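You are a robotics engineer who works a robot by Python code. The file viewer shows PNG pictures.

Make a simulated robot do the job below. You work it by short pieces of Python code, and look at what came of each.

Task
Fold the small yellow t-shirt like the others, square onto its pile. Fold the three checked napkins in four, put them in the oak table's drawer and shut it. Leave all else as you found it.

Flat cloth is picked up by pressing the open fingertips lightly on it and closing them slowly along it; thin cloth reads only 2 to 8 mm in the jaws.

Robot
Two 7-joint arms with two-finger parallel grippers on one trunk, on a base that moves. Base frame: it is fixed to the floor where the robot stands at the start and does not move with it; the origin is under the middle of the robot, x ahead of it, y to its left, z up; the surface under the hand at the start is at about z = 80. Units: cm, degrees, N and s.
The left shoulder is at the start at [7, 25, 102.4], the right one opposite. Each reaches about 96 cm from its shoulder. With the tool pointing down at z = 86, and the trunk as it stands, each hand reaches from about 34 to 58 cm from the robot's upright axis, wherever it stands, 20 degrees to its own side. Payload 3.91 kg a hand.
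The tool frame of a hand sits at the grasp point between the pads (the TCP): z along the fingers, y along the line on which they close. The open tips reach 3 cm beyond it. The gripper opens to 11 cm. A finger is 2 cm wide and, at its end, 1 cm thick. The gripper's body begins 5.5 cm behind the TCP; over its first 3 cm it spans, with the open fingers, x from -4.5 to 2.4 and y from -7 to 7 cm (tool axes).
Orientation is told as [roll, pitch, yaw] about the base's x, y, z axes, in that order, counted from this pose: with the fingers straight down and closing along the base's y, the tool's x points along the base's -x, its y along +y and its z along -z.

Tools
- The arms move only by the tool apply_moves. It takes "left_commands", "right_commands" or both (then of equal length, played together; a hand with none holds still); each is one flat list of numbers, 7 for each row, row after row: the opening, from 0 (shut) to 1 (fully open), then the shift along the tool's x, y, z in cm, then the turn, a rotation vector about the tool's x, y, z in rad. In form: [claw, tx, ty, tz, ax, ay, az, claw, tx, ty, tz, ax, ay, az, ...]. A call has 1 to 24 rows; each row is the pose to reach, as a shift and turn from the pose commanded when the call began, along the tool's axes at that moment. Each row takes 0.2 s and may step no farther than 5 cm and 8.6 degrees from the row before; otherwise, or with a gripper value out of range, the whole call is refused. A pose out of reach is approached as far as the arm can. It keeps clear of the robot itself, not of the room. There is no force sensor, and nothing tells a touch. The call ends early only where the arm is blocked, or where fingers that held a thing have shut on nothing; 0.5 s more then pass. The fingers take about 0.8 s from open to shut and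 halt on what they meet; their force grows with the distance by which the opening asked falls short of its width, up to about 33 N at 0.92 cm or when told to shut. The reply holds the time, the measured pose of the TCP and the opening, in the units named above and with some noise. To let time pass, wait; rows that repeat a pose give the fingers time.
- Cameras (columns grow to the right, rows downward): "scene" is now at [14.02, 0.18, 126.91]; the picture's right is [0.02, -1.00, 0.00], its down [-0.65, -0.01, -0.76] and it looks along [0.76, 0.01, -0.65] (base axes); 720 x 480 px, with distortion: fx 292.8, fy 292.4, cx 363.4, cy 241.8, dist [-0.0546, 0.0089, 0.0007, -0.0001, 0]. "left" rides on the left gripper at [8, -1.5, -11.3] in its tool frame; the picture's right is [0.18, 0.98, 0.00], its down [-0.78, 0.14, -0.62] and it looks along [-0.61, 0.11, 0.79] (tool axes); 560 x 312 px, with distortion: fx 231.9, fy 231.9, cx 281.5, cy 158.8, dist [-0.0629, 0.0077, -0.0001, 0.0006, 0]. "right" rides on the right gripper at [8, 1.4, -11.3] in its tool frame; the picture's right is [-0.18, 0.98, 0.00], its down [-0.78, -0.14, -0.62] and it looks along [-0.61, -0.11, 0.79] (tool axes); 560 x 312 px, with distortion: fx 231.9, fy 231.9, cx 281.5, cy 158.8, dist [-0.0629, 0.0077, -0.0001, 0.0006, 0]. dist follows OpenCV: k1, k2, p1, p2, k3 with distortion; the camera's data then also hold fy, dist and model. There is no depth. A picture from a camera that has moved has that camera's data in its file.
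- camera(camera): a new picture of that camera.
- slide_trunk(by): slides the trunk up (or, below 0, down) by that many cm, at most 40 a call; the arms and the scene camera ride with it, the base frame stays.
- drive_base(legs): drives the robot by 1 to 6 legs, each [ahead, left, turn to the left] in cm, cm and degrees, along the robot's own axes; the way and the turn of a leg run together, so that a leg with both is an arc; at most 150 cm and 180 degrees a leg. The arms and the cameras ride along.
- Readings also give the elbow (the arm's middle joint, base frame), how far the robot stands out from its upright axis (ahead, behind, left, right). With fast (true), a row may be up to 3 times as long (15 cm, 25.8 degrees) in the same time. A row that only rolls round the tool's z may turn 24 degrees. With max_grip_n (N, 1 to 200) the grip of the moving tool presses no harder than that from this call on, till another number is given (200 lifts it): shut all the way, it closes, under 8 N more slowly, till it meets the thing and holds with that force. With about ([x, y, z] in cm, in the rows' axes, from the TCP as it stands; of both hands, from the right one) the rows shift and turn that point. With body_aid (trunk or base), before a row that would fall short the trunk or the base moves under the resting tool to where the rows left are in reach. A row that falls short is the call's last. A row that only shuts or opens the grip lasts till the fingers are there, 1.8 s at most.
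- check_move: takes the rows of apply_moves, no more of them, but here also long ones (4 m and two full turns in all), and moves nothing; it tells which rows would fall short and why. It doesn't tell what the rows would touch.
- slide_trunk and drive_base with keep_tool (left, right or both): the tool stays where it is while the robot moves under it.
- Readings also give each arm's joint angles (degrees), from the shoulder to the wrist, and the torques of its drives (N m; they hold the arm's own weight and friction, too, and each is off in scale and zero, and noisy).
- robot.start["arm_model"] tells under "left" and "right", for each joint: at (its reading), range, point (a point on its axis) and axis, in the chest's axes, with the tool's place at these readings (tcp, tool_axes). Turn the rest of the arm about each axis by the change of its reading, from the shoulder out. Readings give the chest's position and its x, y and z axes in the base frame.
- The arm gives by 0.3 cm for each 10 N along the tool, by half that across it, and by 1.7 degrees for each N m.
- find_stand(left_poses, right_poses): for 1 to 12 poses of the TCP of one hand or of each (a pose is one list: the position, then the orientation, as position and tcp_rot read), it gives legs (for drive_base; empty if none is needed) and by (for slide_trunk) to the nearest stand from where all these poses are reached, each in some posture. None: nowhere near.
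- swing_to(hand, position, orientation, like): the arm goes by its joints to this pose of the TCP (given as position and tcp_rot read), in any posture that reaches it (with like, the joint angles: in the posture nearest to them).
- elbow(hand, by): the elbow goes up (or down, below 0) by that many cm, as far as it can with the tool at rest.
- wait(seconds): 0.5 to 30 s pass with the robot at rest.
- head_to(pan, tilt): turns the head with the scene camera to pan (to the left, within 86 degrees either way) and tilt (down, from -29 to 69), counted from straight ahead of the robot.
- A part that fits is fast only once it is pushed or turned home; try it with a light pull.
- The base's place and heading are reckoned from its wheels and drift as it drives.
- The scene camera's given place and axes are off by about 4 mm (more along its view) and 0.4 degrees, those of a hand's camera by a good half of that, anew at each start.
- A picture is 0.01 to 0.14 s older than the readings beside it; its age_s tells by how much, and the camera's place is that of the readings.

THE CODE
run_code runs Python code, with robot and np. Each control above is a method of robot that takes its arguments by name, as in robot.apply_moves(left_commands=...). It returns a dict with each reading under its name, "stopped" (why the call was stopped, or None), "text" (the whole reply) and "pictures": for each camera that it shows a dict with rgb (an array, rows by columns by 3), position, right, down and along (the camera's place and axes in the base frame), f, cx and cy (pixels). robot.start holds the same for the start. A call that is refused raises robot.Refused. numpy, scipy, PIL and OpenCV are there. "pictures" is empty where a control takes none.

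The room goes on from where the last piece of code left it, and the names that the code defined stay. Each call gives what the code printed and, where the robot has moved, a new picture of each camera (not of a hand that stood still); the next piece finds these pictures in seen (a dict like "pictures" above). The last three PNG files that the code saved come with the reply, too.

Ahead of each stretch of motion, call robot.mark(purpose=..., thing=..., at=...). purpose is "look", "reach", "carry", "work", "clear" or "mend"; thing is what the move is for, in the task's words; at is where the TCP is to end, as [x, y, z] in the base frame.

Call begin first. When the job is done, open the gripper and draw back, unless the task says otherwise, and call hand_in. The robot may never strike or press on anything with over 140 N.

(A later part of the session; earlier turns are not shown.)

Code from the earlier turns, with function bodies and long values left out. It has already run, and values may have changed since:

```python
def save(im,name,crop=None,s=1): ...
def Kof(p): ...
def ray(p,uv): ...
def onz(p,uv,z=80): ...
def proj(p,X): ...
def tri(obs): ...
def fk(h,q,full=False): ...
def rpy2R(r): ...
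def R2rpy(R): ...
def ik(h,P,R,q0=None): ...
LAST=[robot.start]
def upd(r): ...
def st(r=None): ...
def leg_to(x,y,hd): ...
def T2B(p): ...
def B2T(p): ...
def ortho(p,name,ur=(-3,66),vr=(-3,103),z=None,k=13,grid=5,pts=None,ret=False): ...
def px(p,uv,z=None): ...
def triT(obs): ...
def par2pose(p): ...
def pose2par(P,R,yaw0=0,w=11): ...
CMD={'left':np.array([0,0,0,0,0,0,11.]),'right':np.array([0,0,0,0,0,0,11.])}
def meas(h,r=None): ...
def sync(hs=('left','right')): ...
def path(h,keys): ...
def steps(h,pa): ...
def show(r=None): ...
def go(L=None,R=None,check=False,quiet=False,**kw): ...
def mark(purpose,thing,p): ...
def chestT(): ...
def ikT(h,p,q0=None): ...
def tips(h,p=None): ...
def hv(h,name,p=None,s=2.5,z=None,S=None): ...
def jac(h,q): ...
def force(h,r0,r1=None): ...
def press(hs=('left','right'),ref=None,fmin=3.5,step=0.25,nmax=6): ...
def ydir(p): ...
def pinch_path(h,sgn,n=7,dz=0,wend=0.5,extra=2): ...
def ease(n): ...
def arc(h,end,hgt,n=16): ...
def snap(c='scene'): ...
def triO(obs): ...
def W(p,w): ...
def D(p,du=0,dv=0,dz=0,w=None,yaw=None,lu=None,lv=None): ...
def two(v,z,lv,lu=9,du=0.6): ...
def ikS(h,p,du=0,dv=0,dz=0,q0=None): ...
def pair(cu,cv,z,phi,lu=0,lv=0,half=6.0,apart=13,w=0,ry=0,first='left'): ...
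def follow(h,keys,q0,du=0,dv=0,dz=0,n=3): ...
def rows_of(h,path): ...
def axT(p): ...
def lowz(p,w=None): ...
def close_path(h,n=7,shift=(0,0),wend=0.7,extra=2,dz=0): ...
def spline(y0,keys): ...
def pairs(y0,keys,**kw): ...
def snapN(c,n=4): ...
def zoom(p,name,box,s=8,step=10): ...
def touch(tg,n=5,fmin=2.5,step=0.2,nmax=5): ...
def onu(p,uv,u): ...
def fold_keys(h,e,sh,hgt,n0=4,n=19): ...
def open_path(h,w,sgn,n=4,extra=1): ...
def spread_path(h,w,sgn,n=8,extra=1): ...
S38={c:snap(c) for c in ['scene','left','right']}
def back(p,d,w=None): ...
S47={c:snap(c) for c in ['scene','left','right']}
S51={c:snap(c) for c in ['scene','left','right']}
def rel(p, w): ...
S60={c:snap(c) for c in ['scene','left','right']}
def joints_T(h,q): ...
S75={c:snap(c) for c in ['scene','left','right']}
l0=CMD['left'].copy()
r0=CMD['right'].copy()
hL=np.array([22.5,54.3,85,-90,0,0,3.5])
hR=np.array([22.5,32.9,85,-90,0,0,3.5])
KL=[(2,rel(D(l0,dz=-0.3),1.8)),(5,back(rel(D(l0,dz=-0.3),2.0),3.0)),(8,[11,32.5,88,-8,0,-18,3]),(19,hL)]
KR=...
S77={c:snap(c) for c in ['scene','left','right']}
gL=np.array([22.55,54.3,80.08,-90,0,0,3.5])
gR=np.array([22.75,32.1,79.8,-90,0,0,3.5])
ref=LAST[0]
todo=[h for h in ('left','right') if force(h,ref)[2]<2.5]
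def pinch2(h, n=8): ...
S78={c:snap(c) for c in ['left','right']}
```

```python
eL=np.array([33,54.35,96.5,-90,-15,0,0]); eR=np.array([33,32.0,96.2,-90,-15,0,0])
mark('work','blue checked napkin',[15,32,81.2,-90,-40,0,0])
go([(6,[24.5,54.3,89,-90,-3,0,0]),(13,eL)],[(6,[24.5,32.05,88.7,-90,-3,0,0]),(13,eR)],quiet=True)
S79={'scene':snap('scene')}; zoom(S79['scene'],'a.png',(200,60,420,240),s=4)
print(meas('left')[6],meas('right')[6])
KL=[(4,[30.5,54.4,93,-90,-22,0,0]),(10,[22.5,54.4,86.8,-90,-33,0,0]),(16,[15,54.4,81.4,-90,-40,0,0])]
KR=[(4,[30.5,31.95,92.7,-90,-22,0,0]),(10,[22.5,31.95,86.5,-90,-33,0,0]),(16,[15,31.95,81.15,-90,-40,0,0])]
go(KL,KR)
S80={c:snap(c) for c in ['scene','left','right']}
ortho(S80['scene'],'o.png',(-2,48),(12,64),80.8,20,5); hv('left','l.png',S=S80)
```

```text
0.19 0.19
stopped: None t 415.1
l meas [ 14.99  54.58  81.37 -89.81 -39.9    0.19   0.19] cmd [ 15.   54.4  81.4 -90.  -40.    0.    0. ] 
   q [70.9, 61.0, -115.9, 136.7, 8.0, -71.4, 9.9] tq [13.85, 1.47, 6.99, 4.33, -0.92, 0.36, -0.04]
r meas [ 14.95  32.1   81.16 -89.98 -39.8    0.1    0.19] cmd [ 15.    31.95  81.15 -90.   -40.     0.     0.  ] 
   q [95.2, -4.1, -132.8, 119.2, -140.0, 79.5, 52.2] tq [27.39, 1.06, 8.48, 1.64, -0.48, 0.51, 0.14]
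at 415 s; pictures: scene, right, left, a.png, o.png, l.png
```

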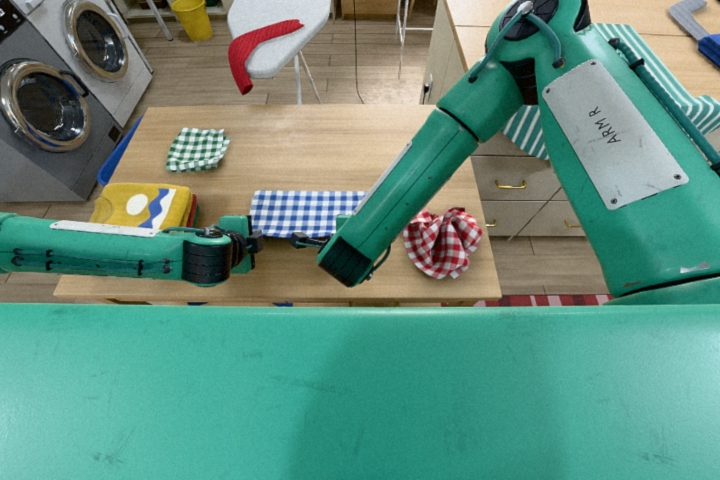

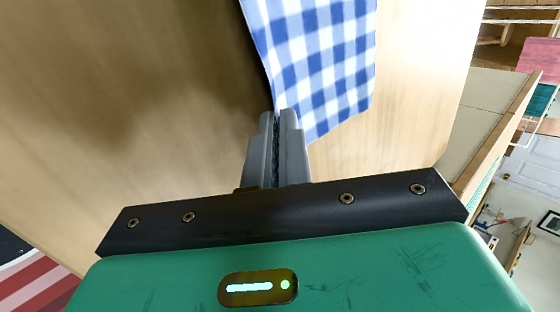

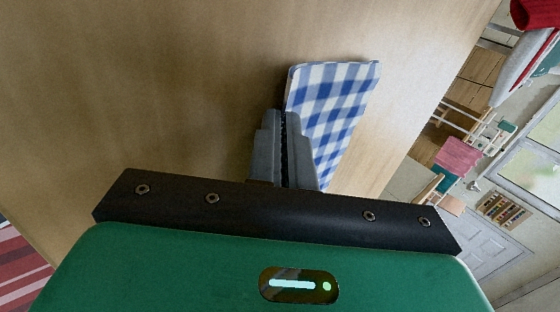

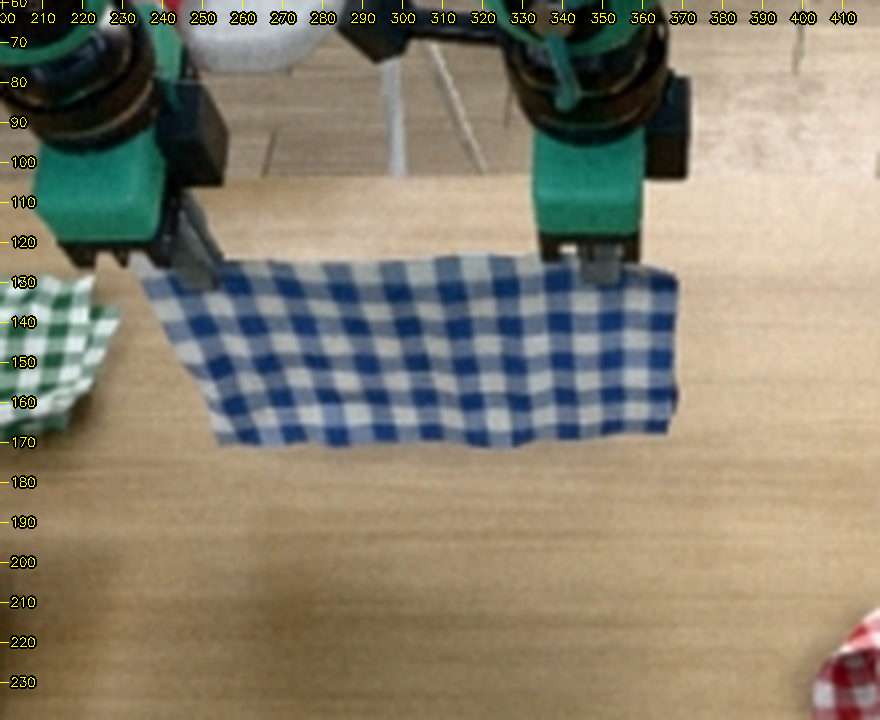

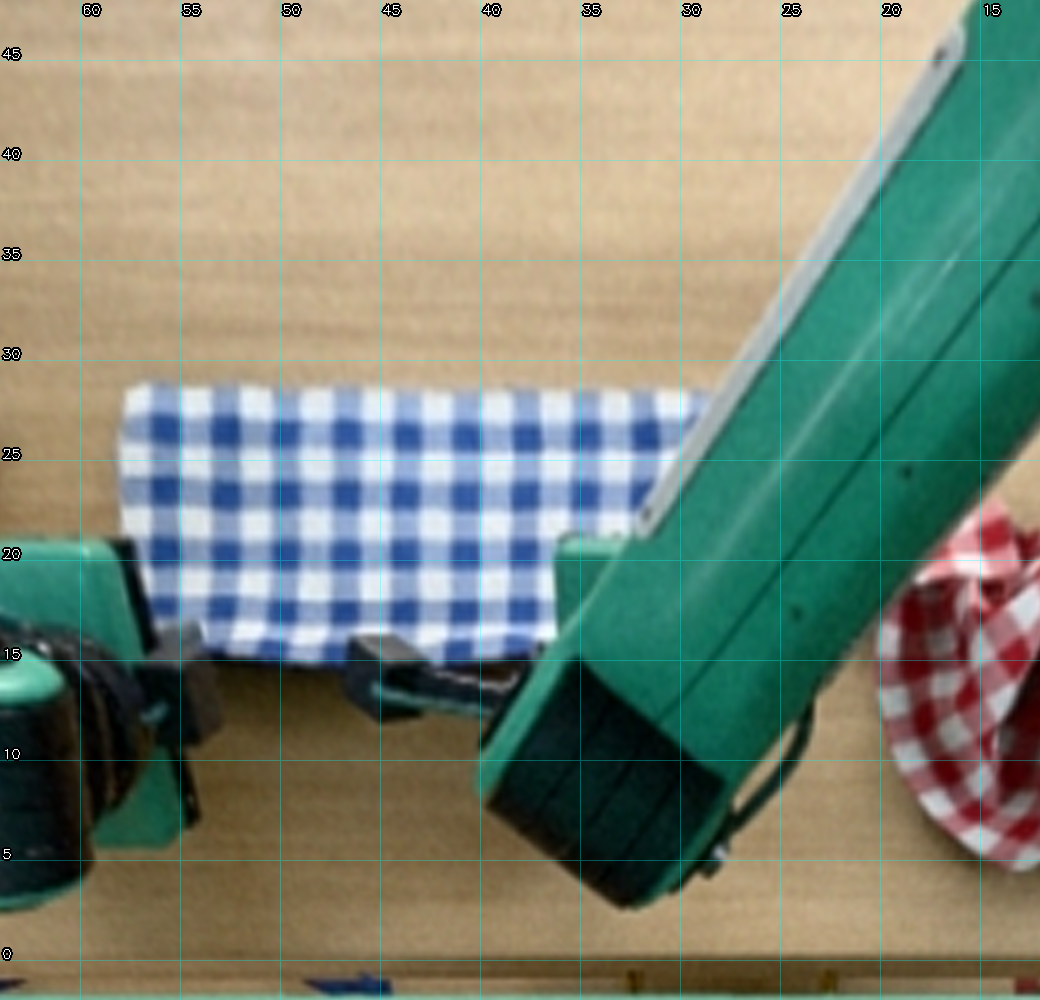

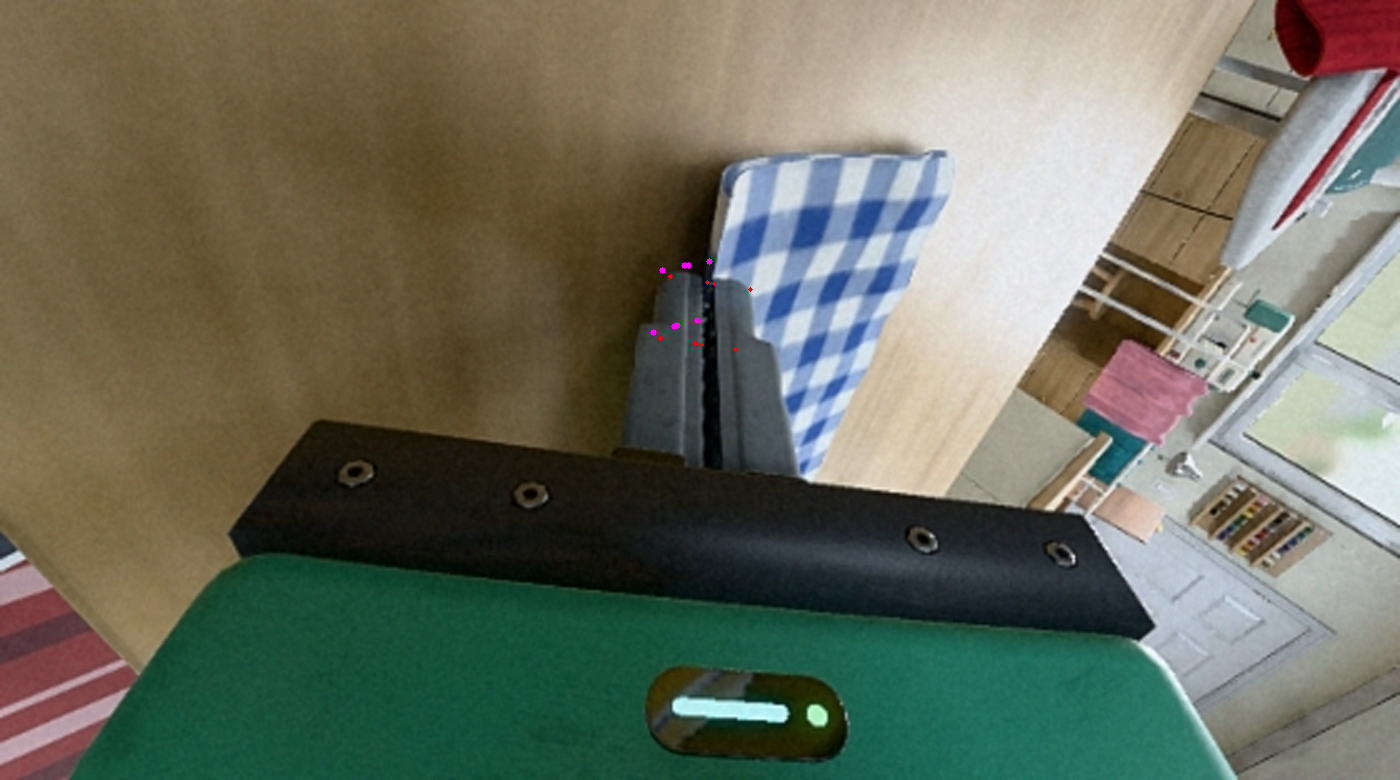

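```python
zoom(S60['right'],'a.png',(195,12,342,155),s=7)
zoom(S77['scene'],'b.png',(396,200,490,286),s=11)
zoom(S51['right'],'c.png',(48,125,178,215),s=8)
```

```text
at 415 s; pictures: a.png, b.png, c.png
```

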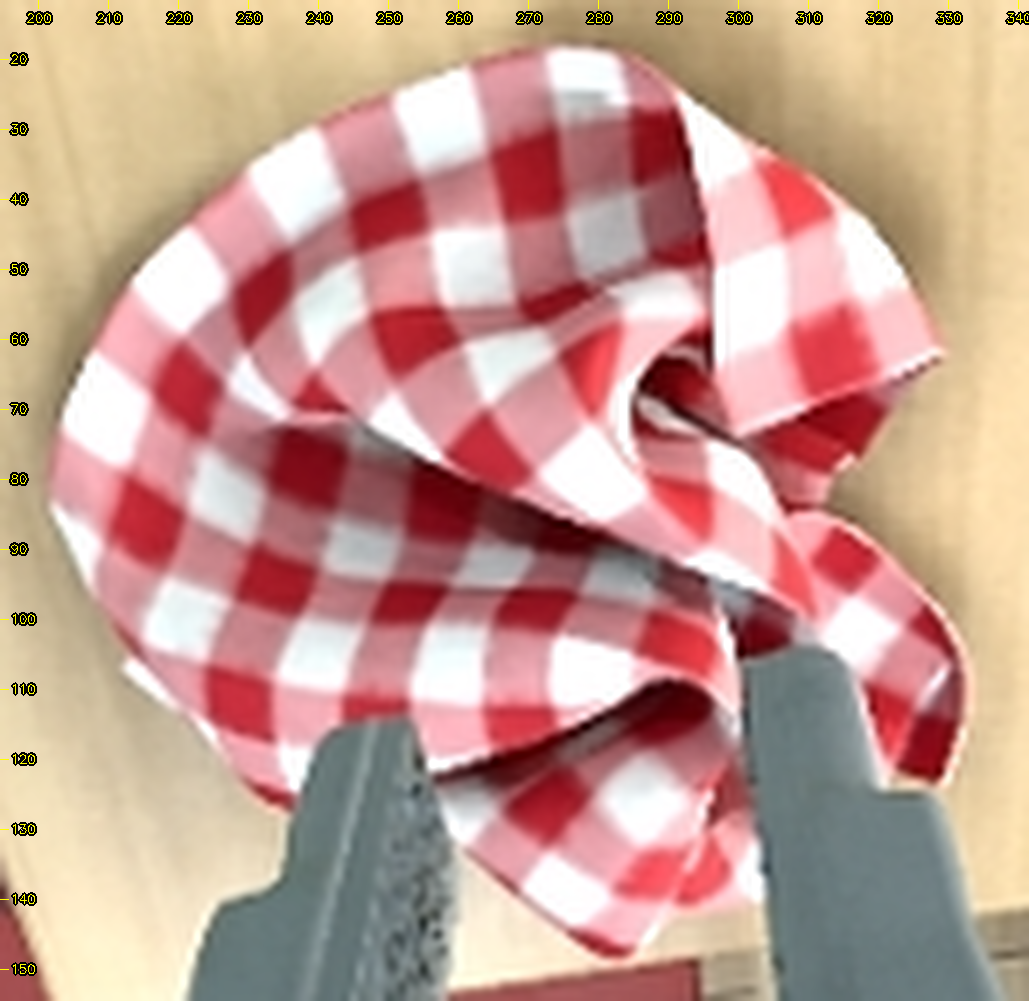

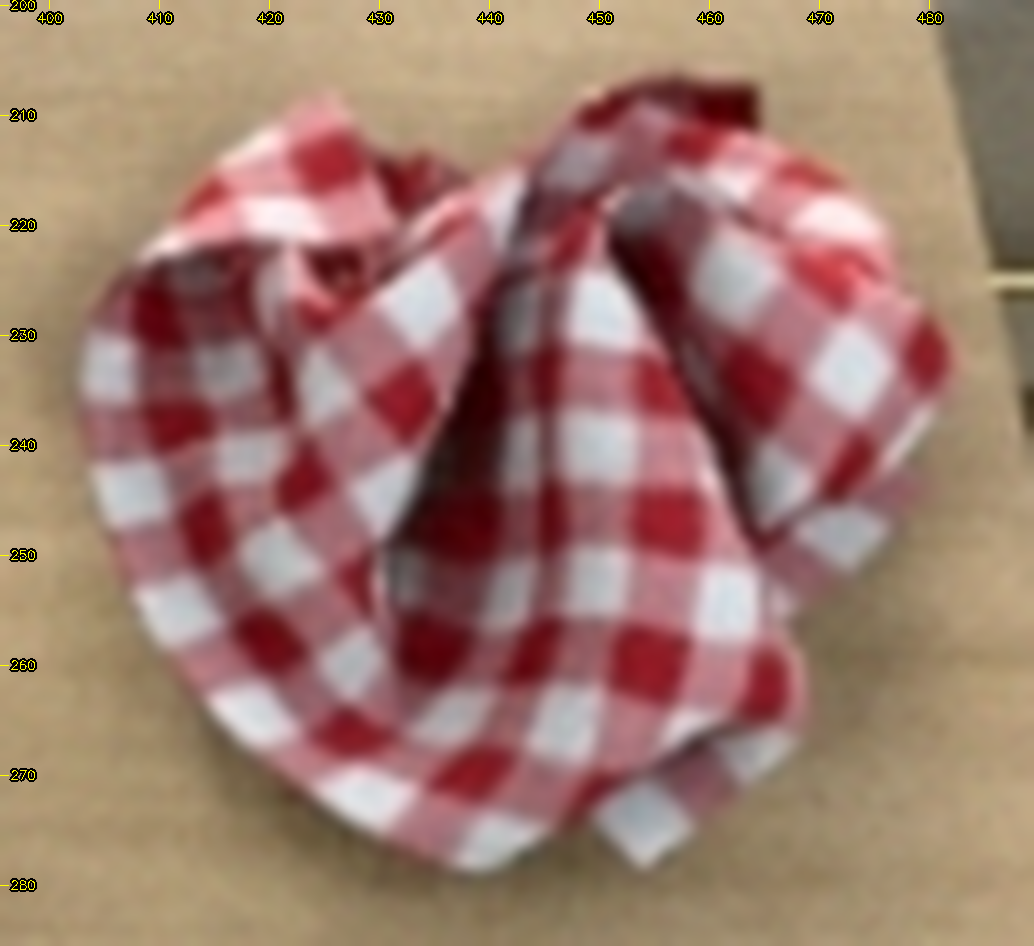

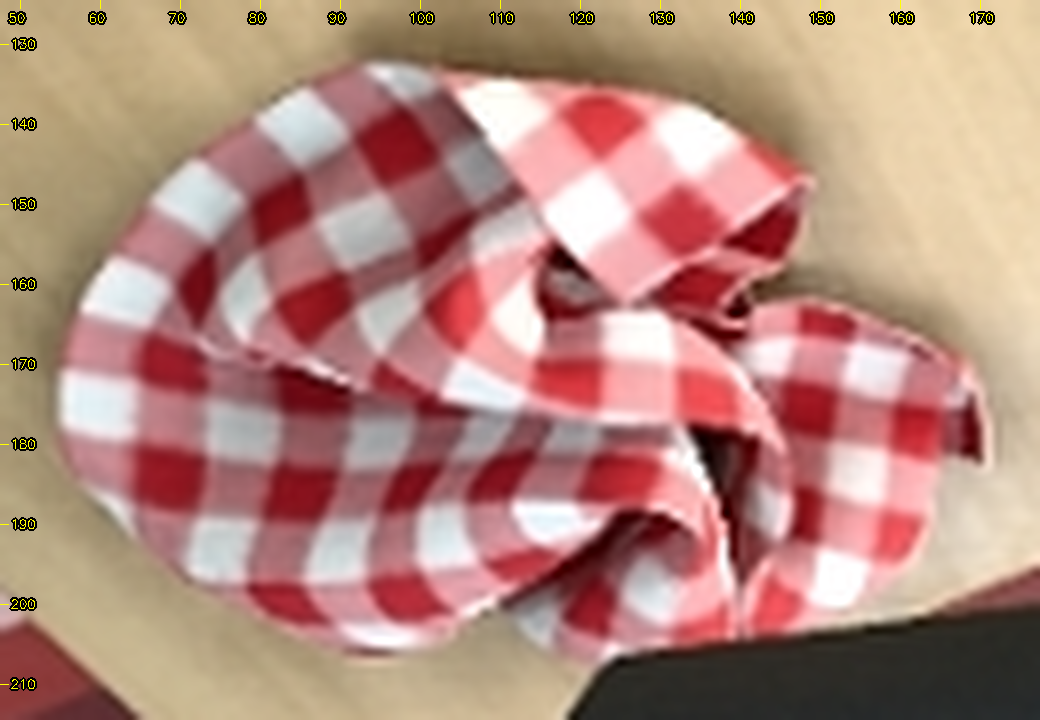

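```python
zoom(S75['left'],'a.png',(88,0,192,58),s=10)
zoom(S38['right'],'b.png',(0,0,90,90),s=9)
zoom(S47['left'],'c.png',(0,145,100,290),s=7)
```

```text
at 415 s; pictures: a.png, b.png, c.png
```

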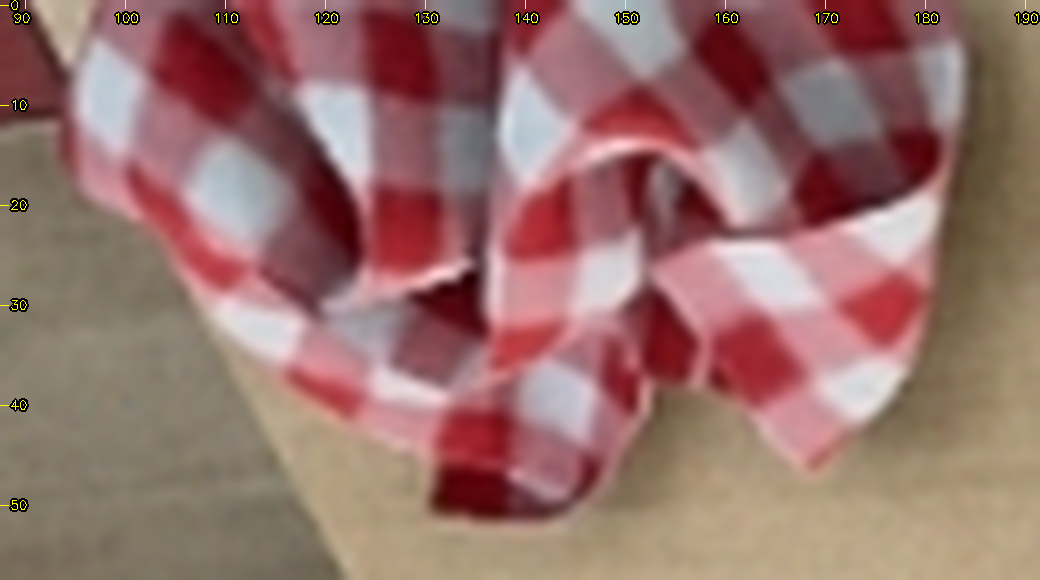

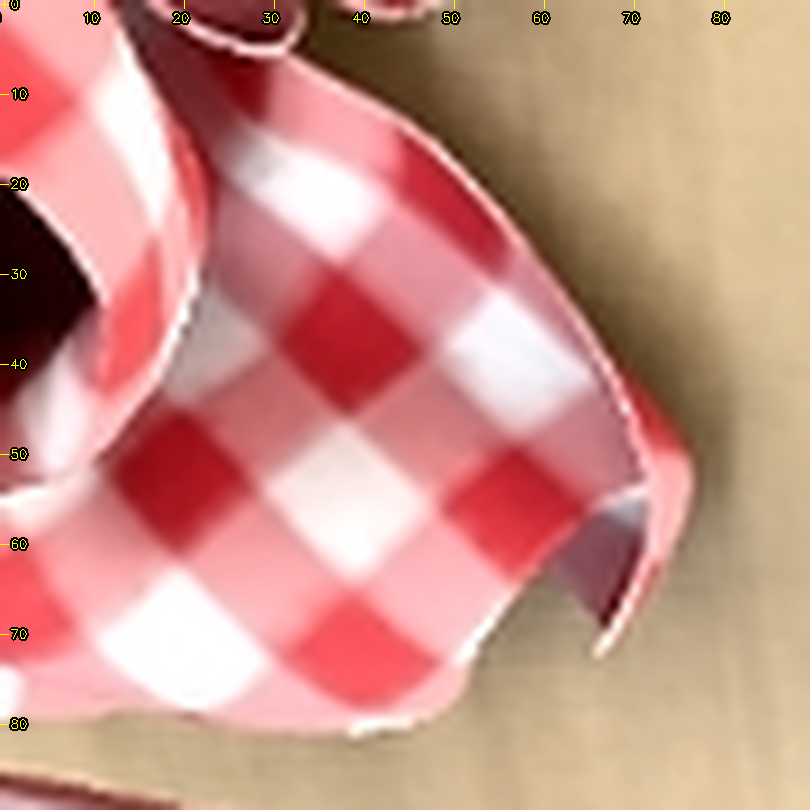

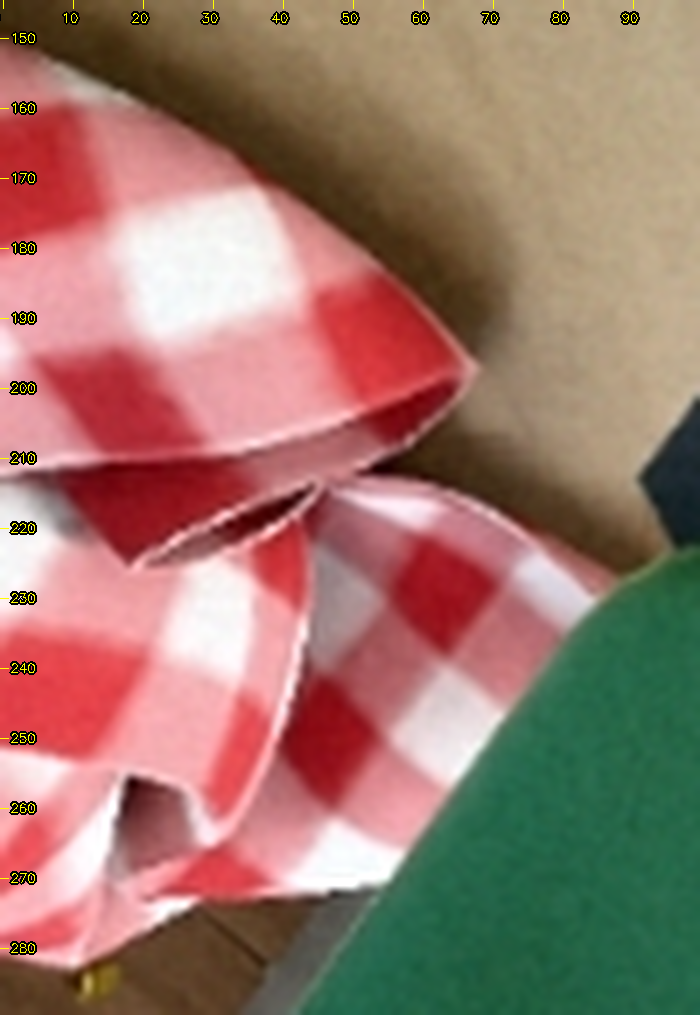

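```python
A_,B_,C_,D_,E_=S60['right'],S77['scene'],S51['right'],S75['left'],S38['right']
print('R1',triT([(A_,(298,74)),(B_,(431.5,222)),(C_,(126,163)),(D_,(152.7,26))]),triT([(A_,(298,74)),(C_,(126,163))]))
print('R1 fold dl',triT([(A_,(329.5,62)),(B_,(425.5,208)),(C_,(149,147)),(D_,(168.5,46.5))]),triT([(A_,(329.5,62)),(C_,(149,147))]))
print('R1 wl 3',triT([(A_,(295,38)),(B_,(413,222.5)),(C_,(110,143))]))
print('R1 fold wl',triT([(A_,(291,24)),(C_,(102.5,133.5))]))
print('pleat tip',triT([(A_,(310,100)),(C_,(144,179)),(D_,(137,37))]))
print('pleat white',triT([(A_,(300,79)),(C_,(127,167)),(D_,(148,27))]))
print('R2',triT([(A_,(212,107)),(B_,(454.3,278.7))]),px(A_,(212,107)),px(B_,(454.3,278.7)))
print('R3',triT([(A_,(329,124)),(B_,(464.5,207.5)),(C_,(170.5,183)),(D_,(130.5,51)),(E_,(66,72))]),triT([(C_,(170.5,183)),(E_,(66,72)),(A_,(329,124))]))
print('R3 b',triT([(C_,(169,170)),(E_,(76,52)),(A_,(332,108))]))
print('R3 c',triT([(C_,(150,162)),(E_,(44,15)),(A_,(312,85))]))
```

```text
R1 (array([17.06, 13.93, 83.73]), array([0.45, 0.15, 0.14, 0.29])) (array([16.78, 13.57, 82.89]), array([0.16, 0.16]))
R1 fold dl (array([21.61, 14.61, 82.45]), array([0.51, 0.32, 0.15, 0.14])) (array([21.44, 14.2 , 81.36]), array([0.14, 0.14]))
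R1 wl 3 (array([16.78, 18.29, 83.79]), array([0.31, 0.24, 0.17]))
R1 fold wl (array([16.28, 19.74, 82.19]), array([0.12, 0.12]))
pleat tip (array([18.38, 10.26, 84.63]), array([0.56, 0.42, 0.36]))
pleat white (array([17.03, 13.41, 84.3 ]), array([0.3 , 0.14, 0.24]))
R2 (array([ 4.19,  9.95, 81.37]), array([0.18, 0.18])) [ 3.92  9.69 80.3 ] [ 4.64  9.41 80.3 ]
R3 (array([21.64,  5.3 , 82.83]), array([0.48, 0.28, 0.11, 0.3 , 0.21])) (array([21.37,  4.95, 82.22]), array([0.11, 0.21, 0.13]))
R3 b (array([22.15,  7.16, 80.89]), array([0.21, 0.17, 0.05]))
R3 c (array([19.33, 10.62, 80.48]), array([0.5 , 0.45, 0.46]))
at 415 s; pictures: none, as the robot has not moved
```

```python
l0=CMD['left'].copy(); r0=CMD['right'].copy()
hL=np.array([21.2,43.1,85.5,0,0,0,5.6]); hR=np.array([22.2,7.5,89.5,-90,3,0,2.4])
KL=[(2,rel(l0,1.8)),(5,back(rel(l0,2.0),2.8)),(8,[14.5,53,87.5,-78,-30,0,3]),(19,hL)]
KR=[(2,rel(r0,1.8)),(5,back(rel(r0,2.0),2.8)),(8,[14,30,88.5,-90,-32,0,2.4]),(13,[19,17,92,-90,-12,0,2.4]),(19,hR)]
go(KL,KR,check=True)
mark('reach','blue checked napkin',D(hL,dz=-5.3))
go(KL,KR)
S81={c:snap(c) for c in ['scene','left','right']}
ortho(S81['scene'],'o.png',(-2,48),(-2,64),80.8,18,5); hv('left','l.png',S=S81); hv('right','r.png',S=S81)
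```

```text
{'left': array([ 1.7, 10.2]), 'right': array([3.6, 4.4])} every row is in reach
stopped: None t 420.1
l meas [21.17 43.24 85.42 -0.02  0.   -0.    5.57] cmd [21.2 43.1 85.5  0.   0.   0.   5.6] 
   q [75.2, 38.5, -91.1, 110.6, 75.3, -84.4, 72.7] tq [21.69, 0.37, 10.25, 2.14, -0.1, 0.35, 0.08]
r meas [ 22.12   7.7   89.62 -90.12   3.    -0.11   2.34] cmd [ 22.2   7.5  89.5 -90.    3.    0.    2.4] 
   q [107.5, 42.3, -125.7, 111.1, -82.9, 64.7, -27.2] tq [29.31, -3.67, 9.8, 0.69, 0.05, 0.06, 0.29]
at 420 s; pictures: scene, right, left, o.png, l.png, r.png
```

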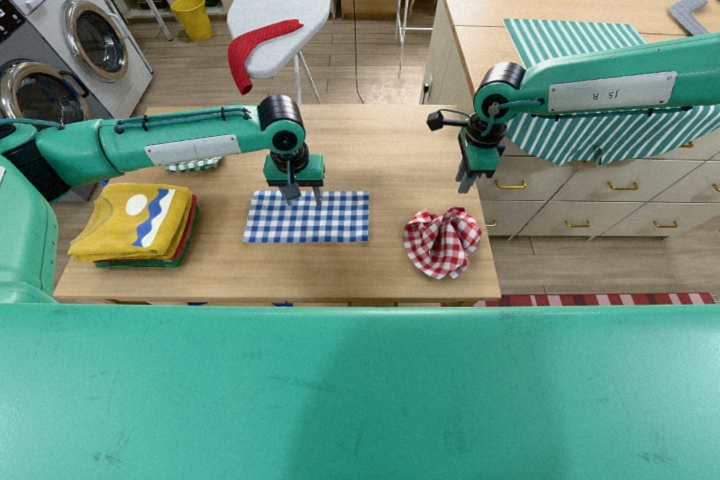

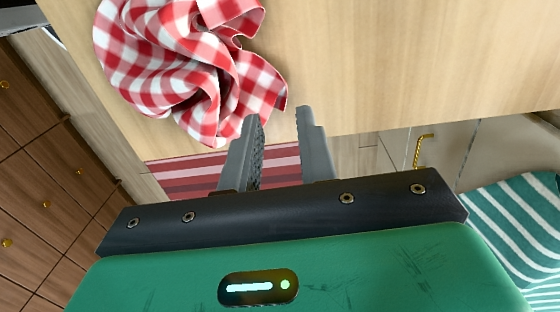

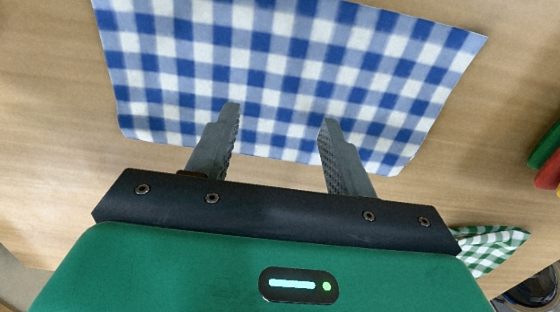

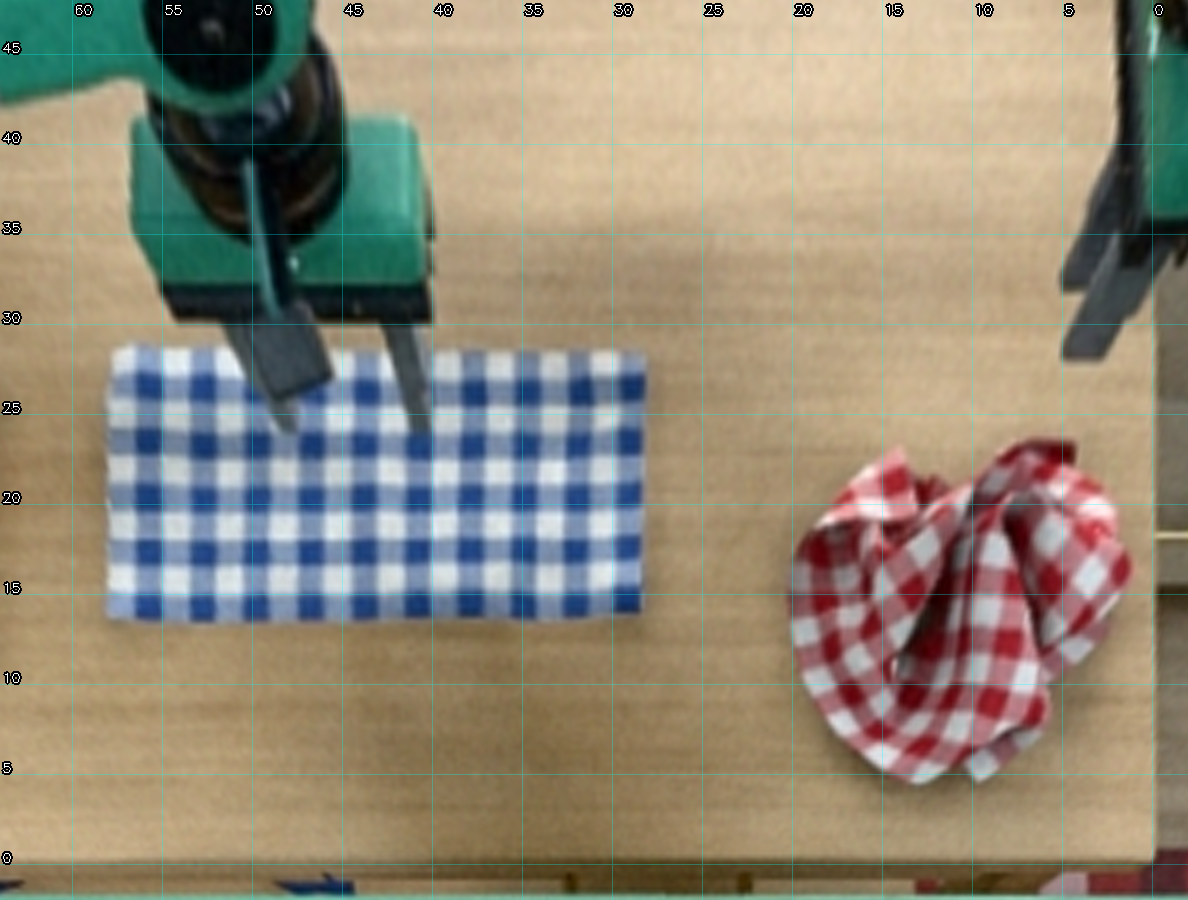

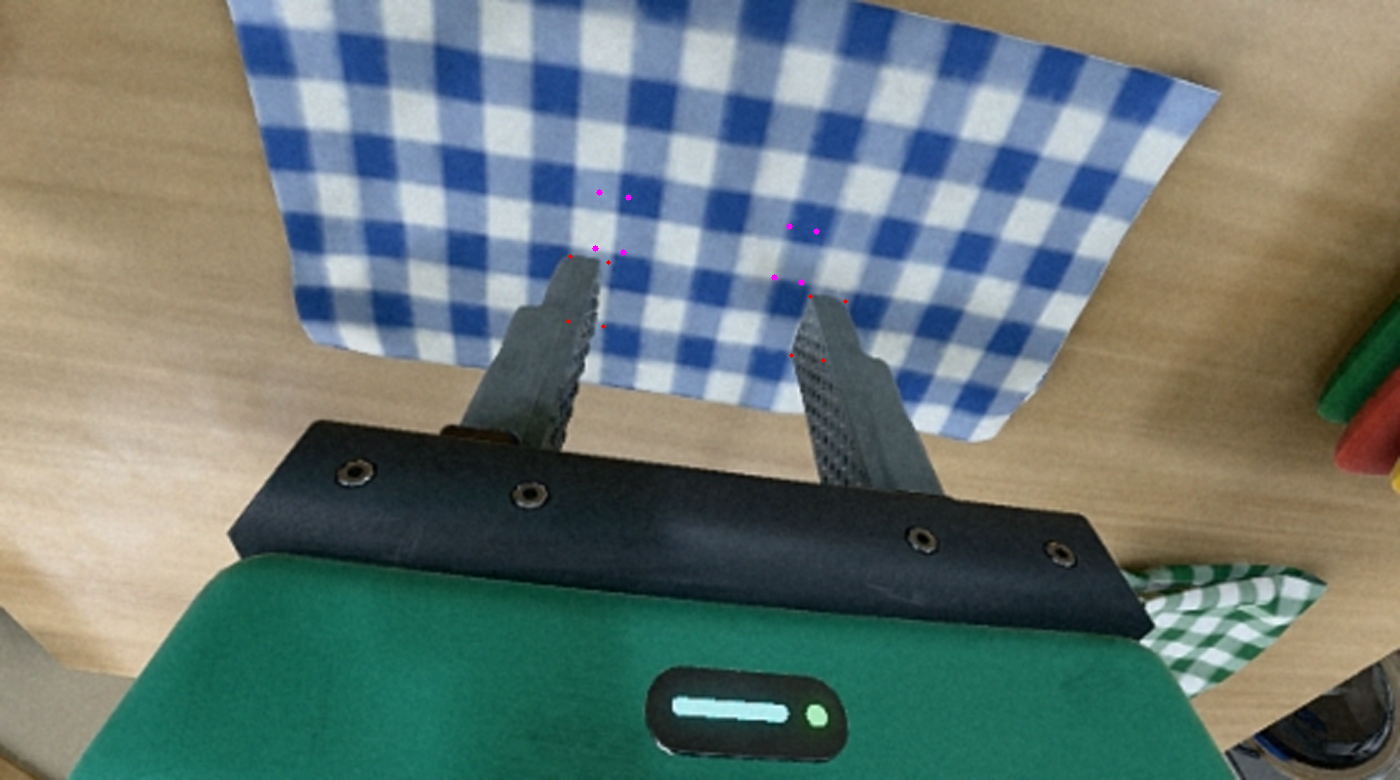

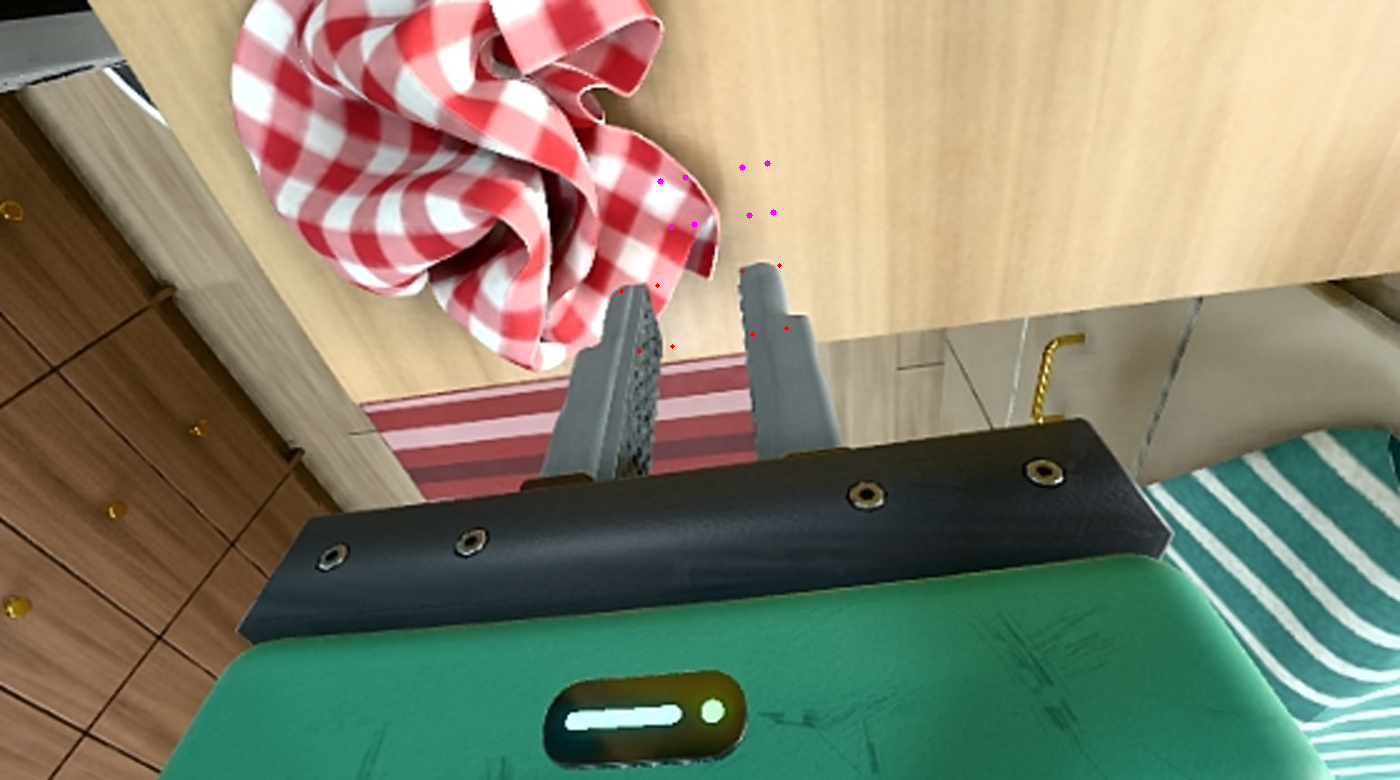

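```python
g=np.array([21.1,43.1,80.08,0,0,0,5.6])
ref=LAST[0]
go([(6,g)],None,quiet=True); print(meas('left'),force('left',ref))
if force('left',ref)[2]<2.5: press(['left'],ref=ref,fmin=2.5,step=0.12,nmax=3)
mark('work','blue checked napkin',g)
P=pinch_path('left',0,n=10,extra=1); P[:,0]-=0.12*np.minimum(np.arange(1,len(P)+1),10); P[:,2]+=0.04
go(P,None)
S82={c:snap(c) for c in ['left','scene']}; hv('left','l.png',S=S82); zoom(S82['left'],'a.png',(230,60,350,200),s=6)
```

```text
[21.13 43.23 80.23 -0.12 -0.1  -0.2   5.57] [-0.6   0.07  6.73]
stopped: None t 424.5
l meas [19.98 43.19 80.39 -0.22 -0.4   0.1   0.32] cmd [19.9  43.1  80.12  0.    0.    0.    0.  ] 
   q [70.3, 38.3, -93.0, 109.8, 69.5, -80.9, 73.2] tq [16.63, 0.52, 6.81, 1.86, 0.35, 0.27, 0.07]
r meas [ 22.17   7.62  89.52 -90.12   3.    -0.11   2.34] cmd [ 22.2   7.5  89.5 -90.    3.    0.    2.4] 
   q [107.4, 42.3, -125.6, 110.9, -82.9, 64.7, -27.4] tq [29.66, -2.29, 10.43, 0.46, 0.16, -0.11, 0.15]
at 424 s; pictures: scene, left, l.png, a.png
```

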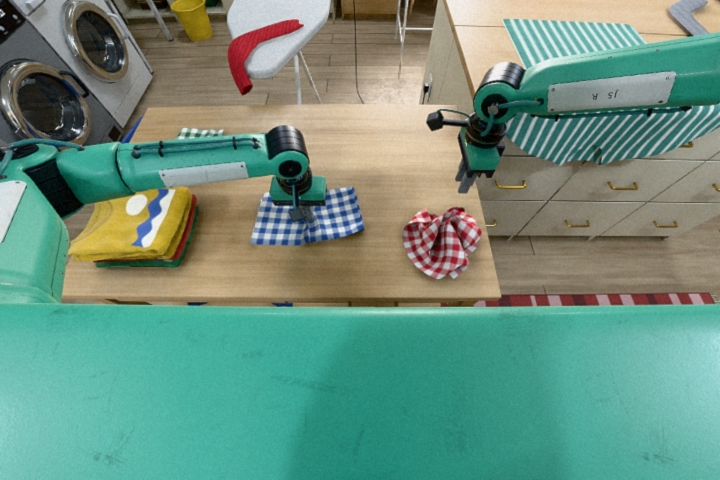

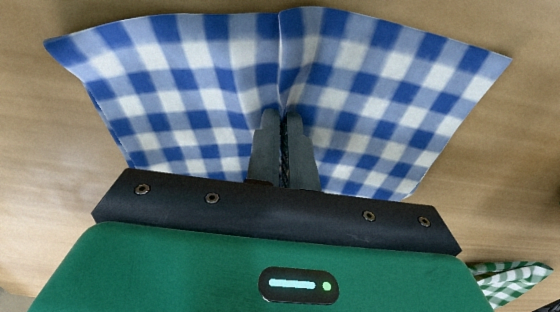

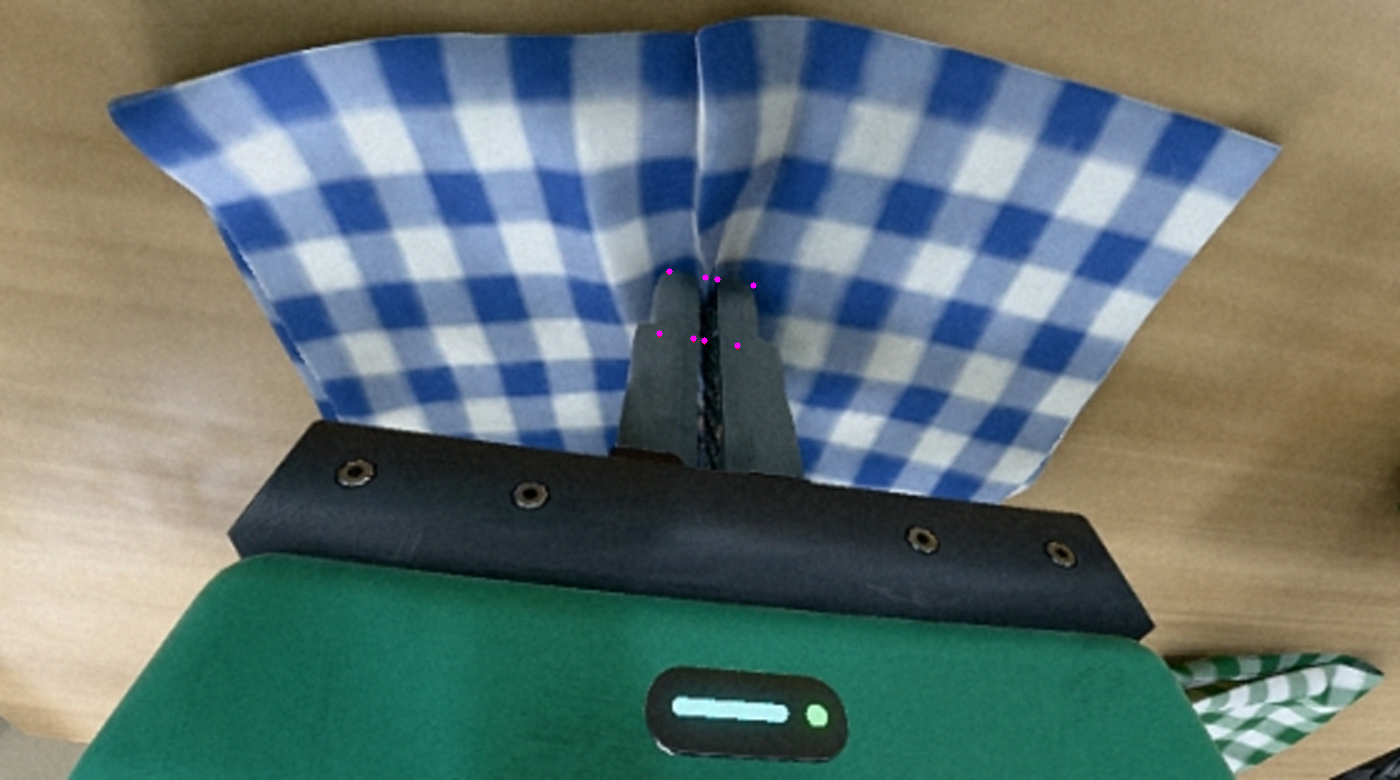

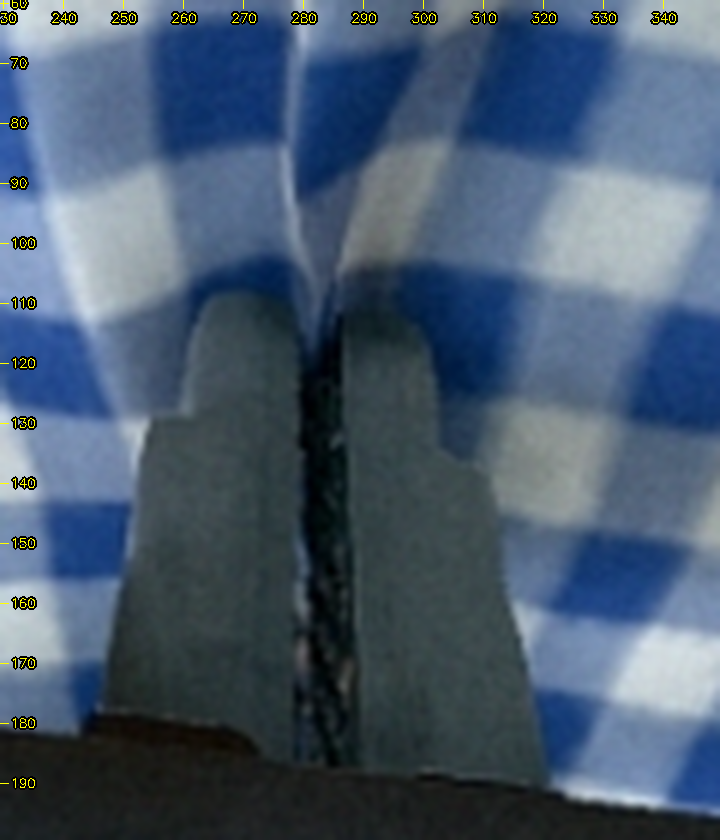

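```python
mark('work','blue checked napkin',[20,44,96,0,0,0,0])
go([(7,[19.9,43.3,88,0,0,0,0])],None)
S83={c:snap(c) for c in ['left','scene']}; hv('left','l.png',S=S83); zoom(S83['scene'],'a.png',(235,150,385,260),s=7)
```

```text
stopped: None t 426.3
l meas [19.88 43.47 87.93 -0.12 -0.2   0.2   0.22] cmd [19.9 43.3 88.   0.   0.   0.   0. ] 
   q [76.3, 40.0, -89.2, 114.3, 76.7, -86.7, 74.3] tq [22.29, 0.34, 10.6, 1.56, -0.09, 0.43, 0.02]
r meas [ 22.2    7.63  89.53 -90.12   3.    -0.11   2.34] cmd [ 22.2   7.5  89.5 -90.    3.    0.    2.4] 
   q [107.4, 42.3, -125.6, 110.9, -82.9, 64.7, -27.3] tq [28.46, -2.63, 10.22, 0.33, -0.06, -0.05, 0.25]
at 426 s; pictures: scene, left, l.png, a.png
```

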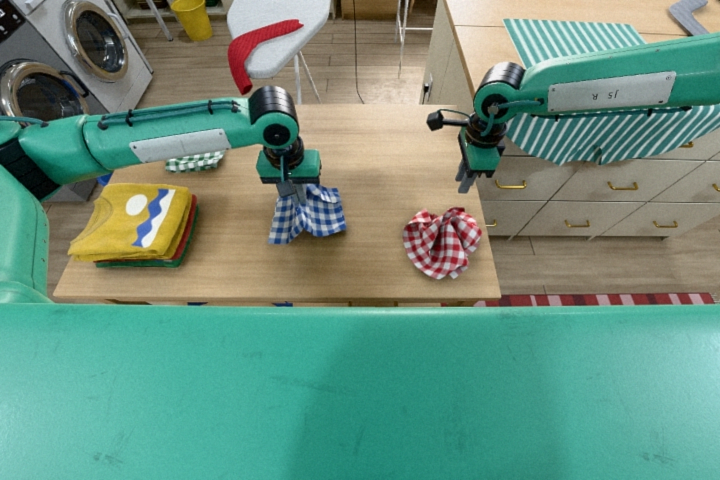

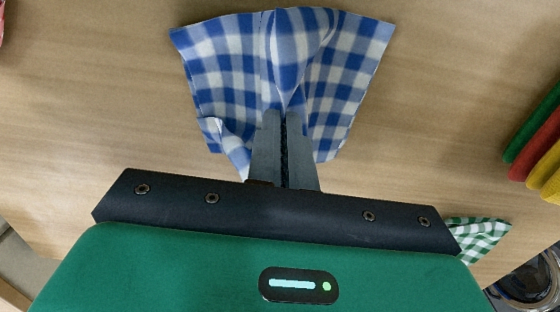

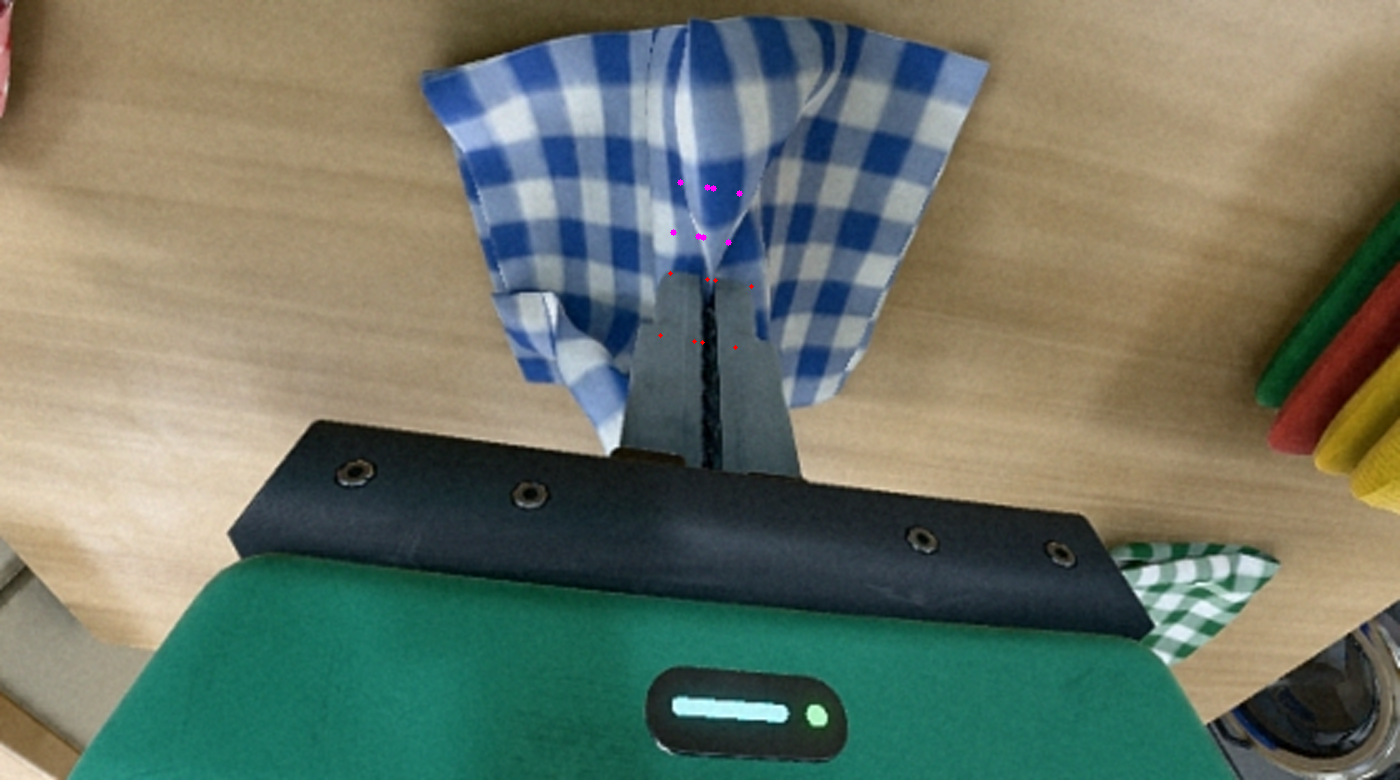

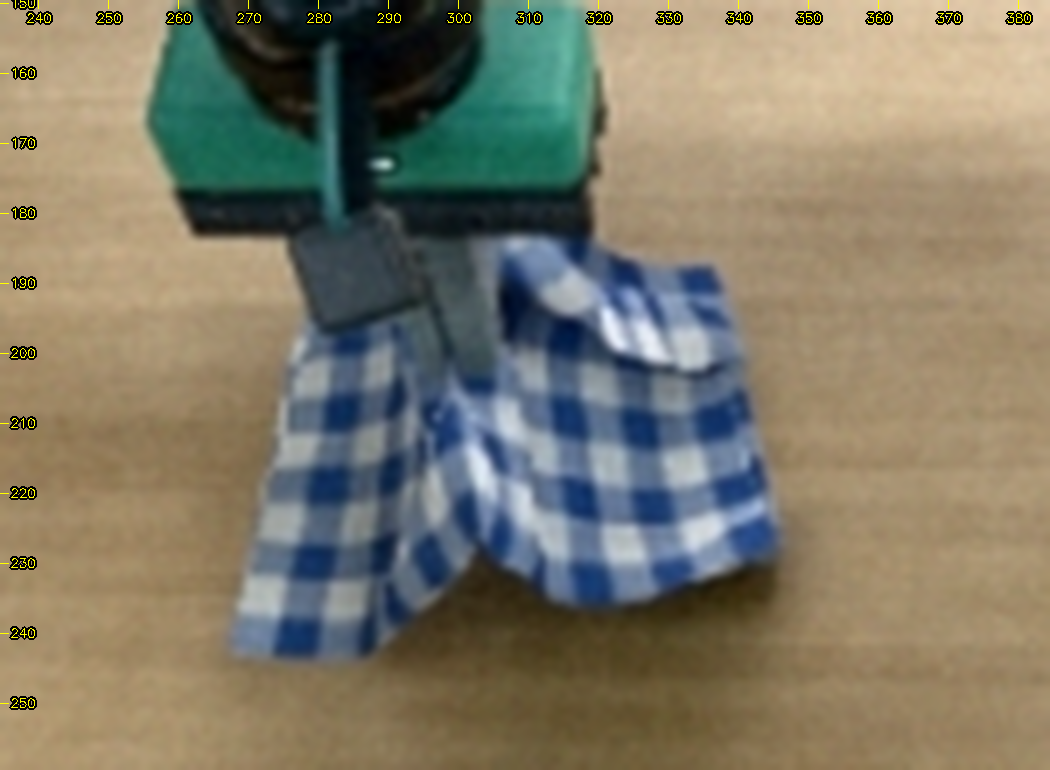

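```python
go([(8,[20.5,43.5,96.5,0,0,0,0])],None)
S84={c:snap(c) for c in ['left','scene']}; hv('left','l.png',S=S84); zoom(S84['scene'],'a.png',(235,140,365,240),s=8)
```

```text
stopped: None t 428.3
l meas [20.54 43.65 96.49 -0.12 -0.2   0.3   0.22] cmd [20.5 43.5 96.5  0.   0.   0.   0. ] 
   q [83.4, 40.3, -84.3, 115.2, 85.7, -93.0, 74.3] tq [22.4, -0.62, 10.68, 0.23, -0.13, 0.29, 0.16]
r meas [ 22.19   7.63  89.53 -90.12   3.    -0.11   2.34] cmd [ 22.2   7.5  89.5 -90.    3.    0.    2.4] 
   q [107.4, 42.3, -125.7, 110.9, -82.9, 64.7, -27.3] tq [28.54, -3.12, 10.41, 0.68, -0.05, -0.1, 0.21]
at 429 s; pictures: scene, left, l.png, a.png
```

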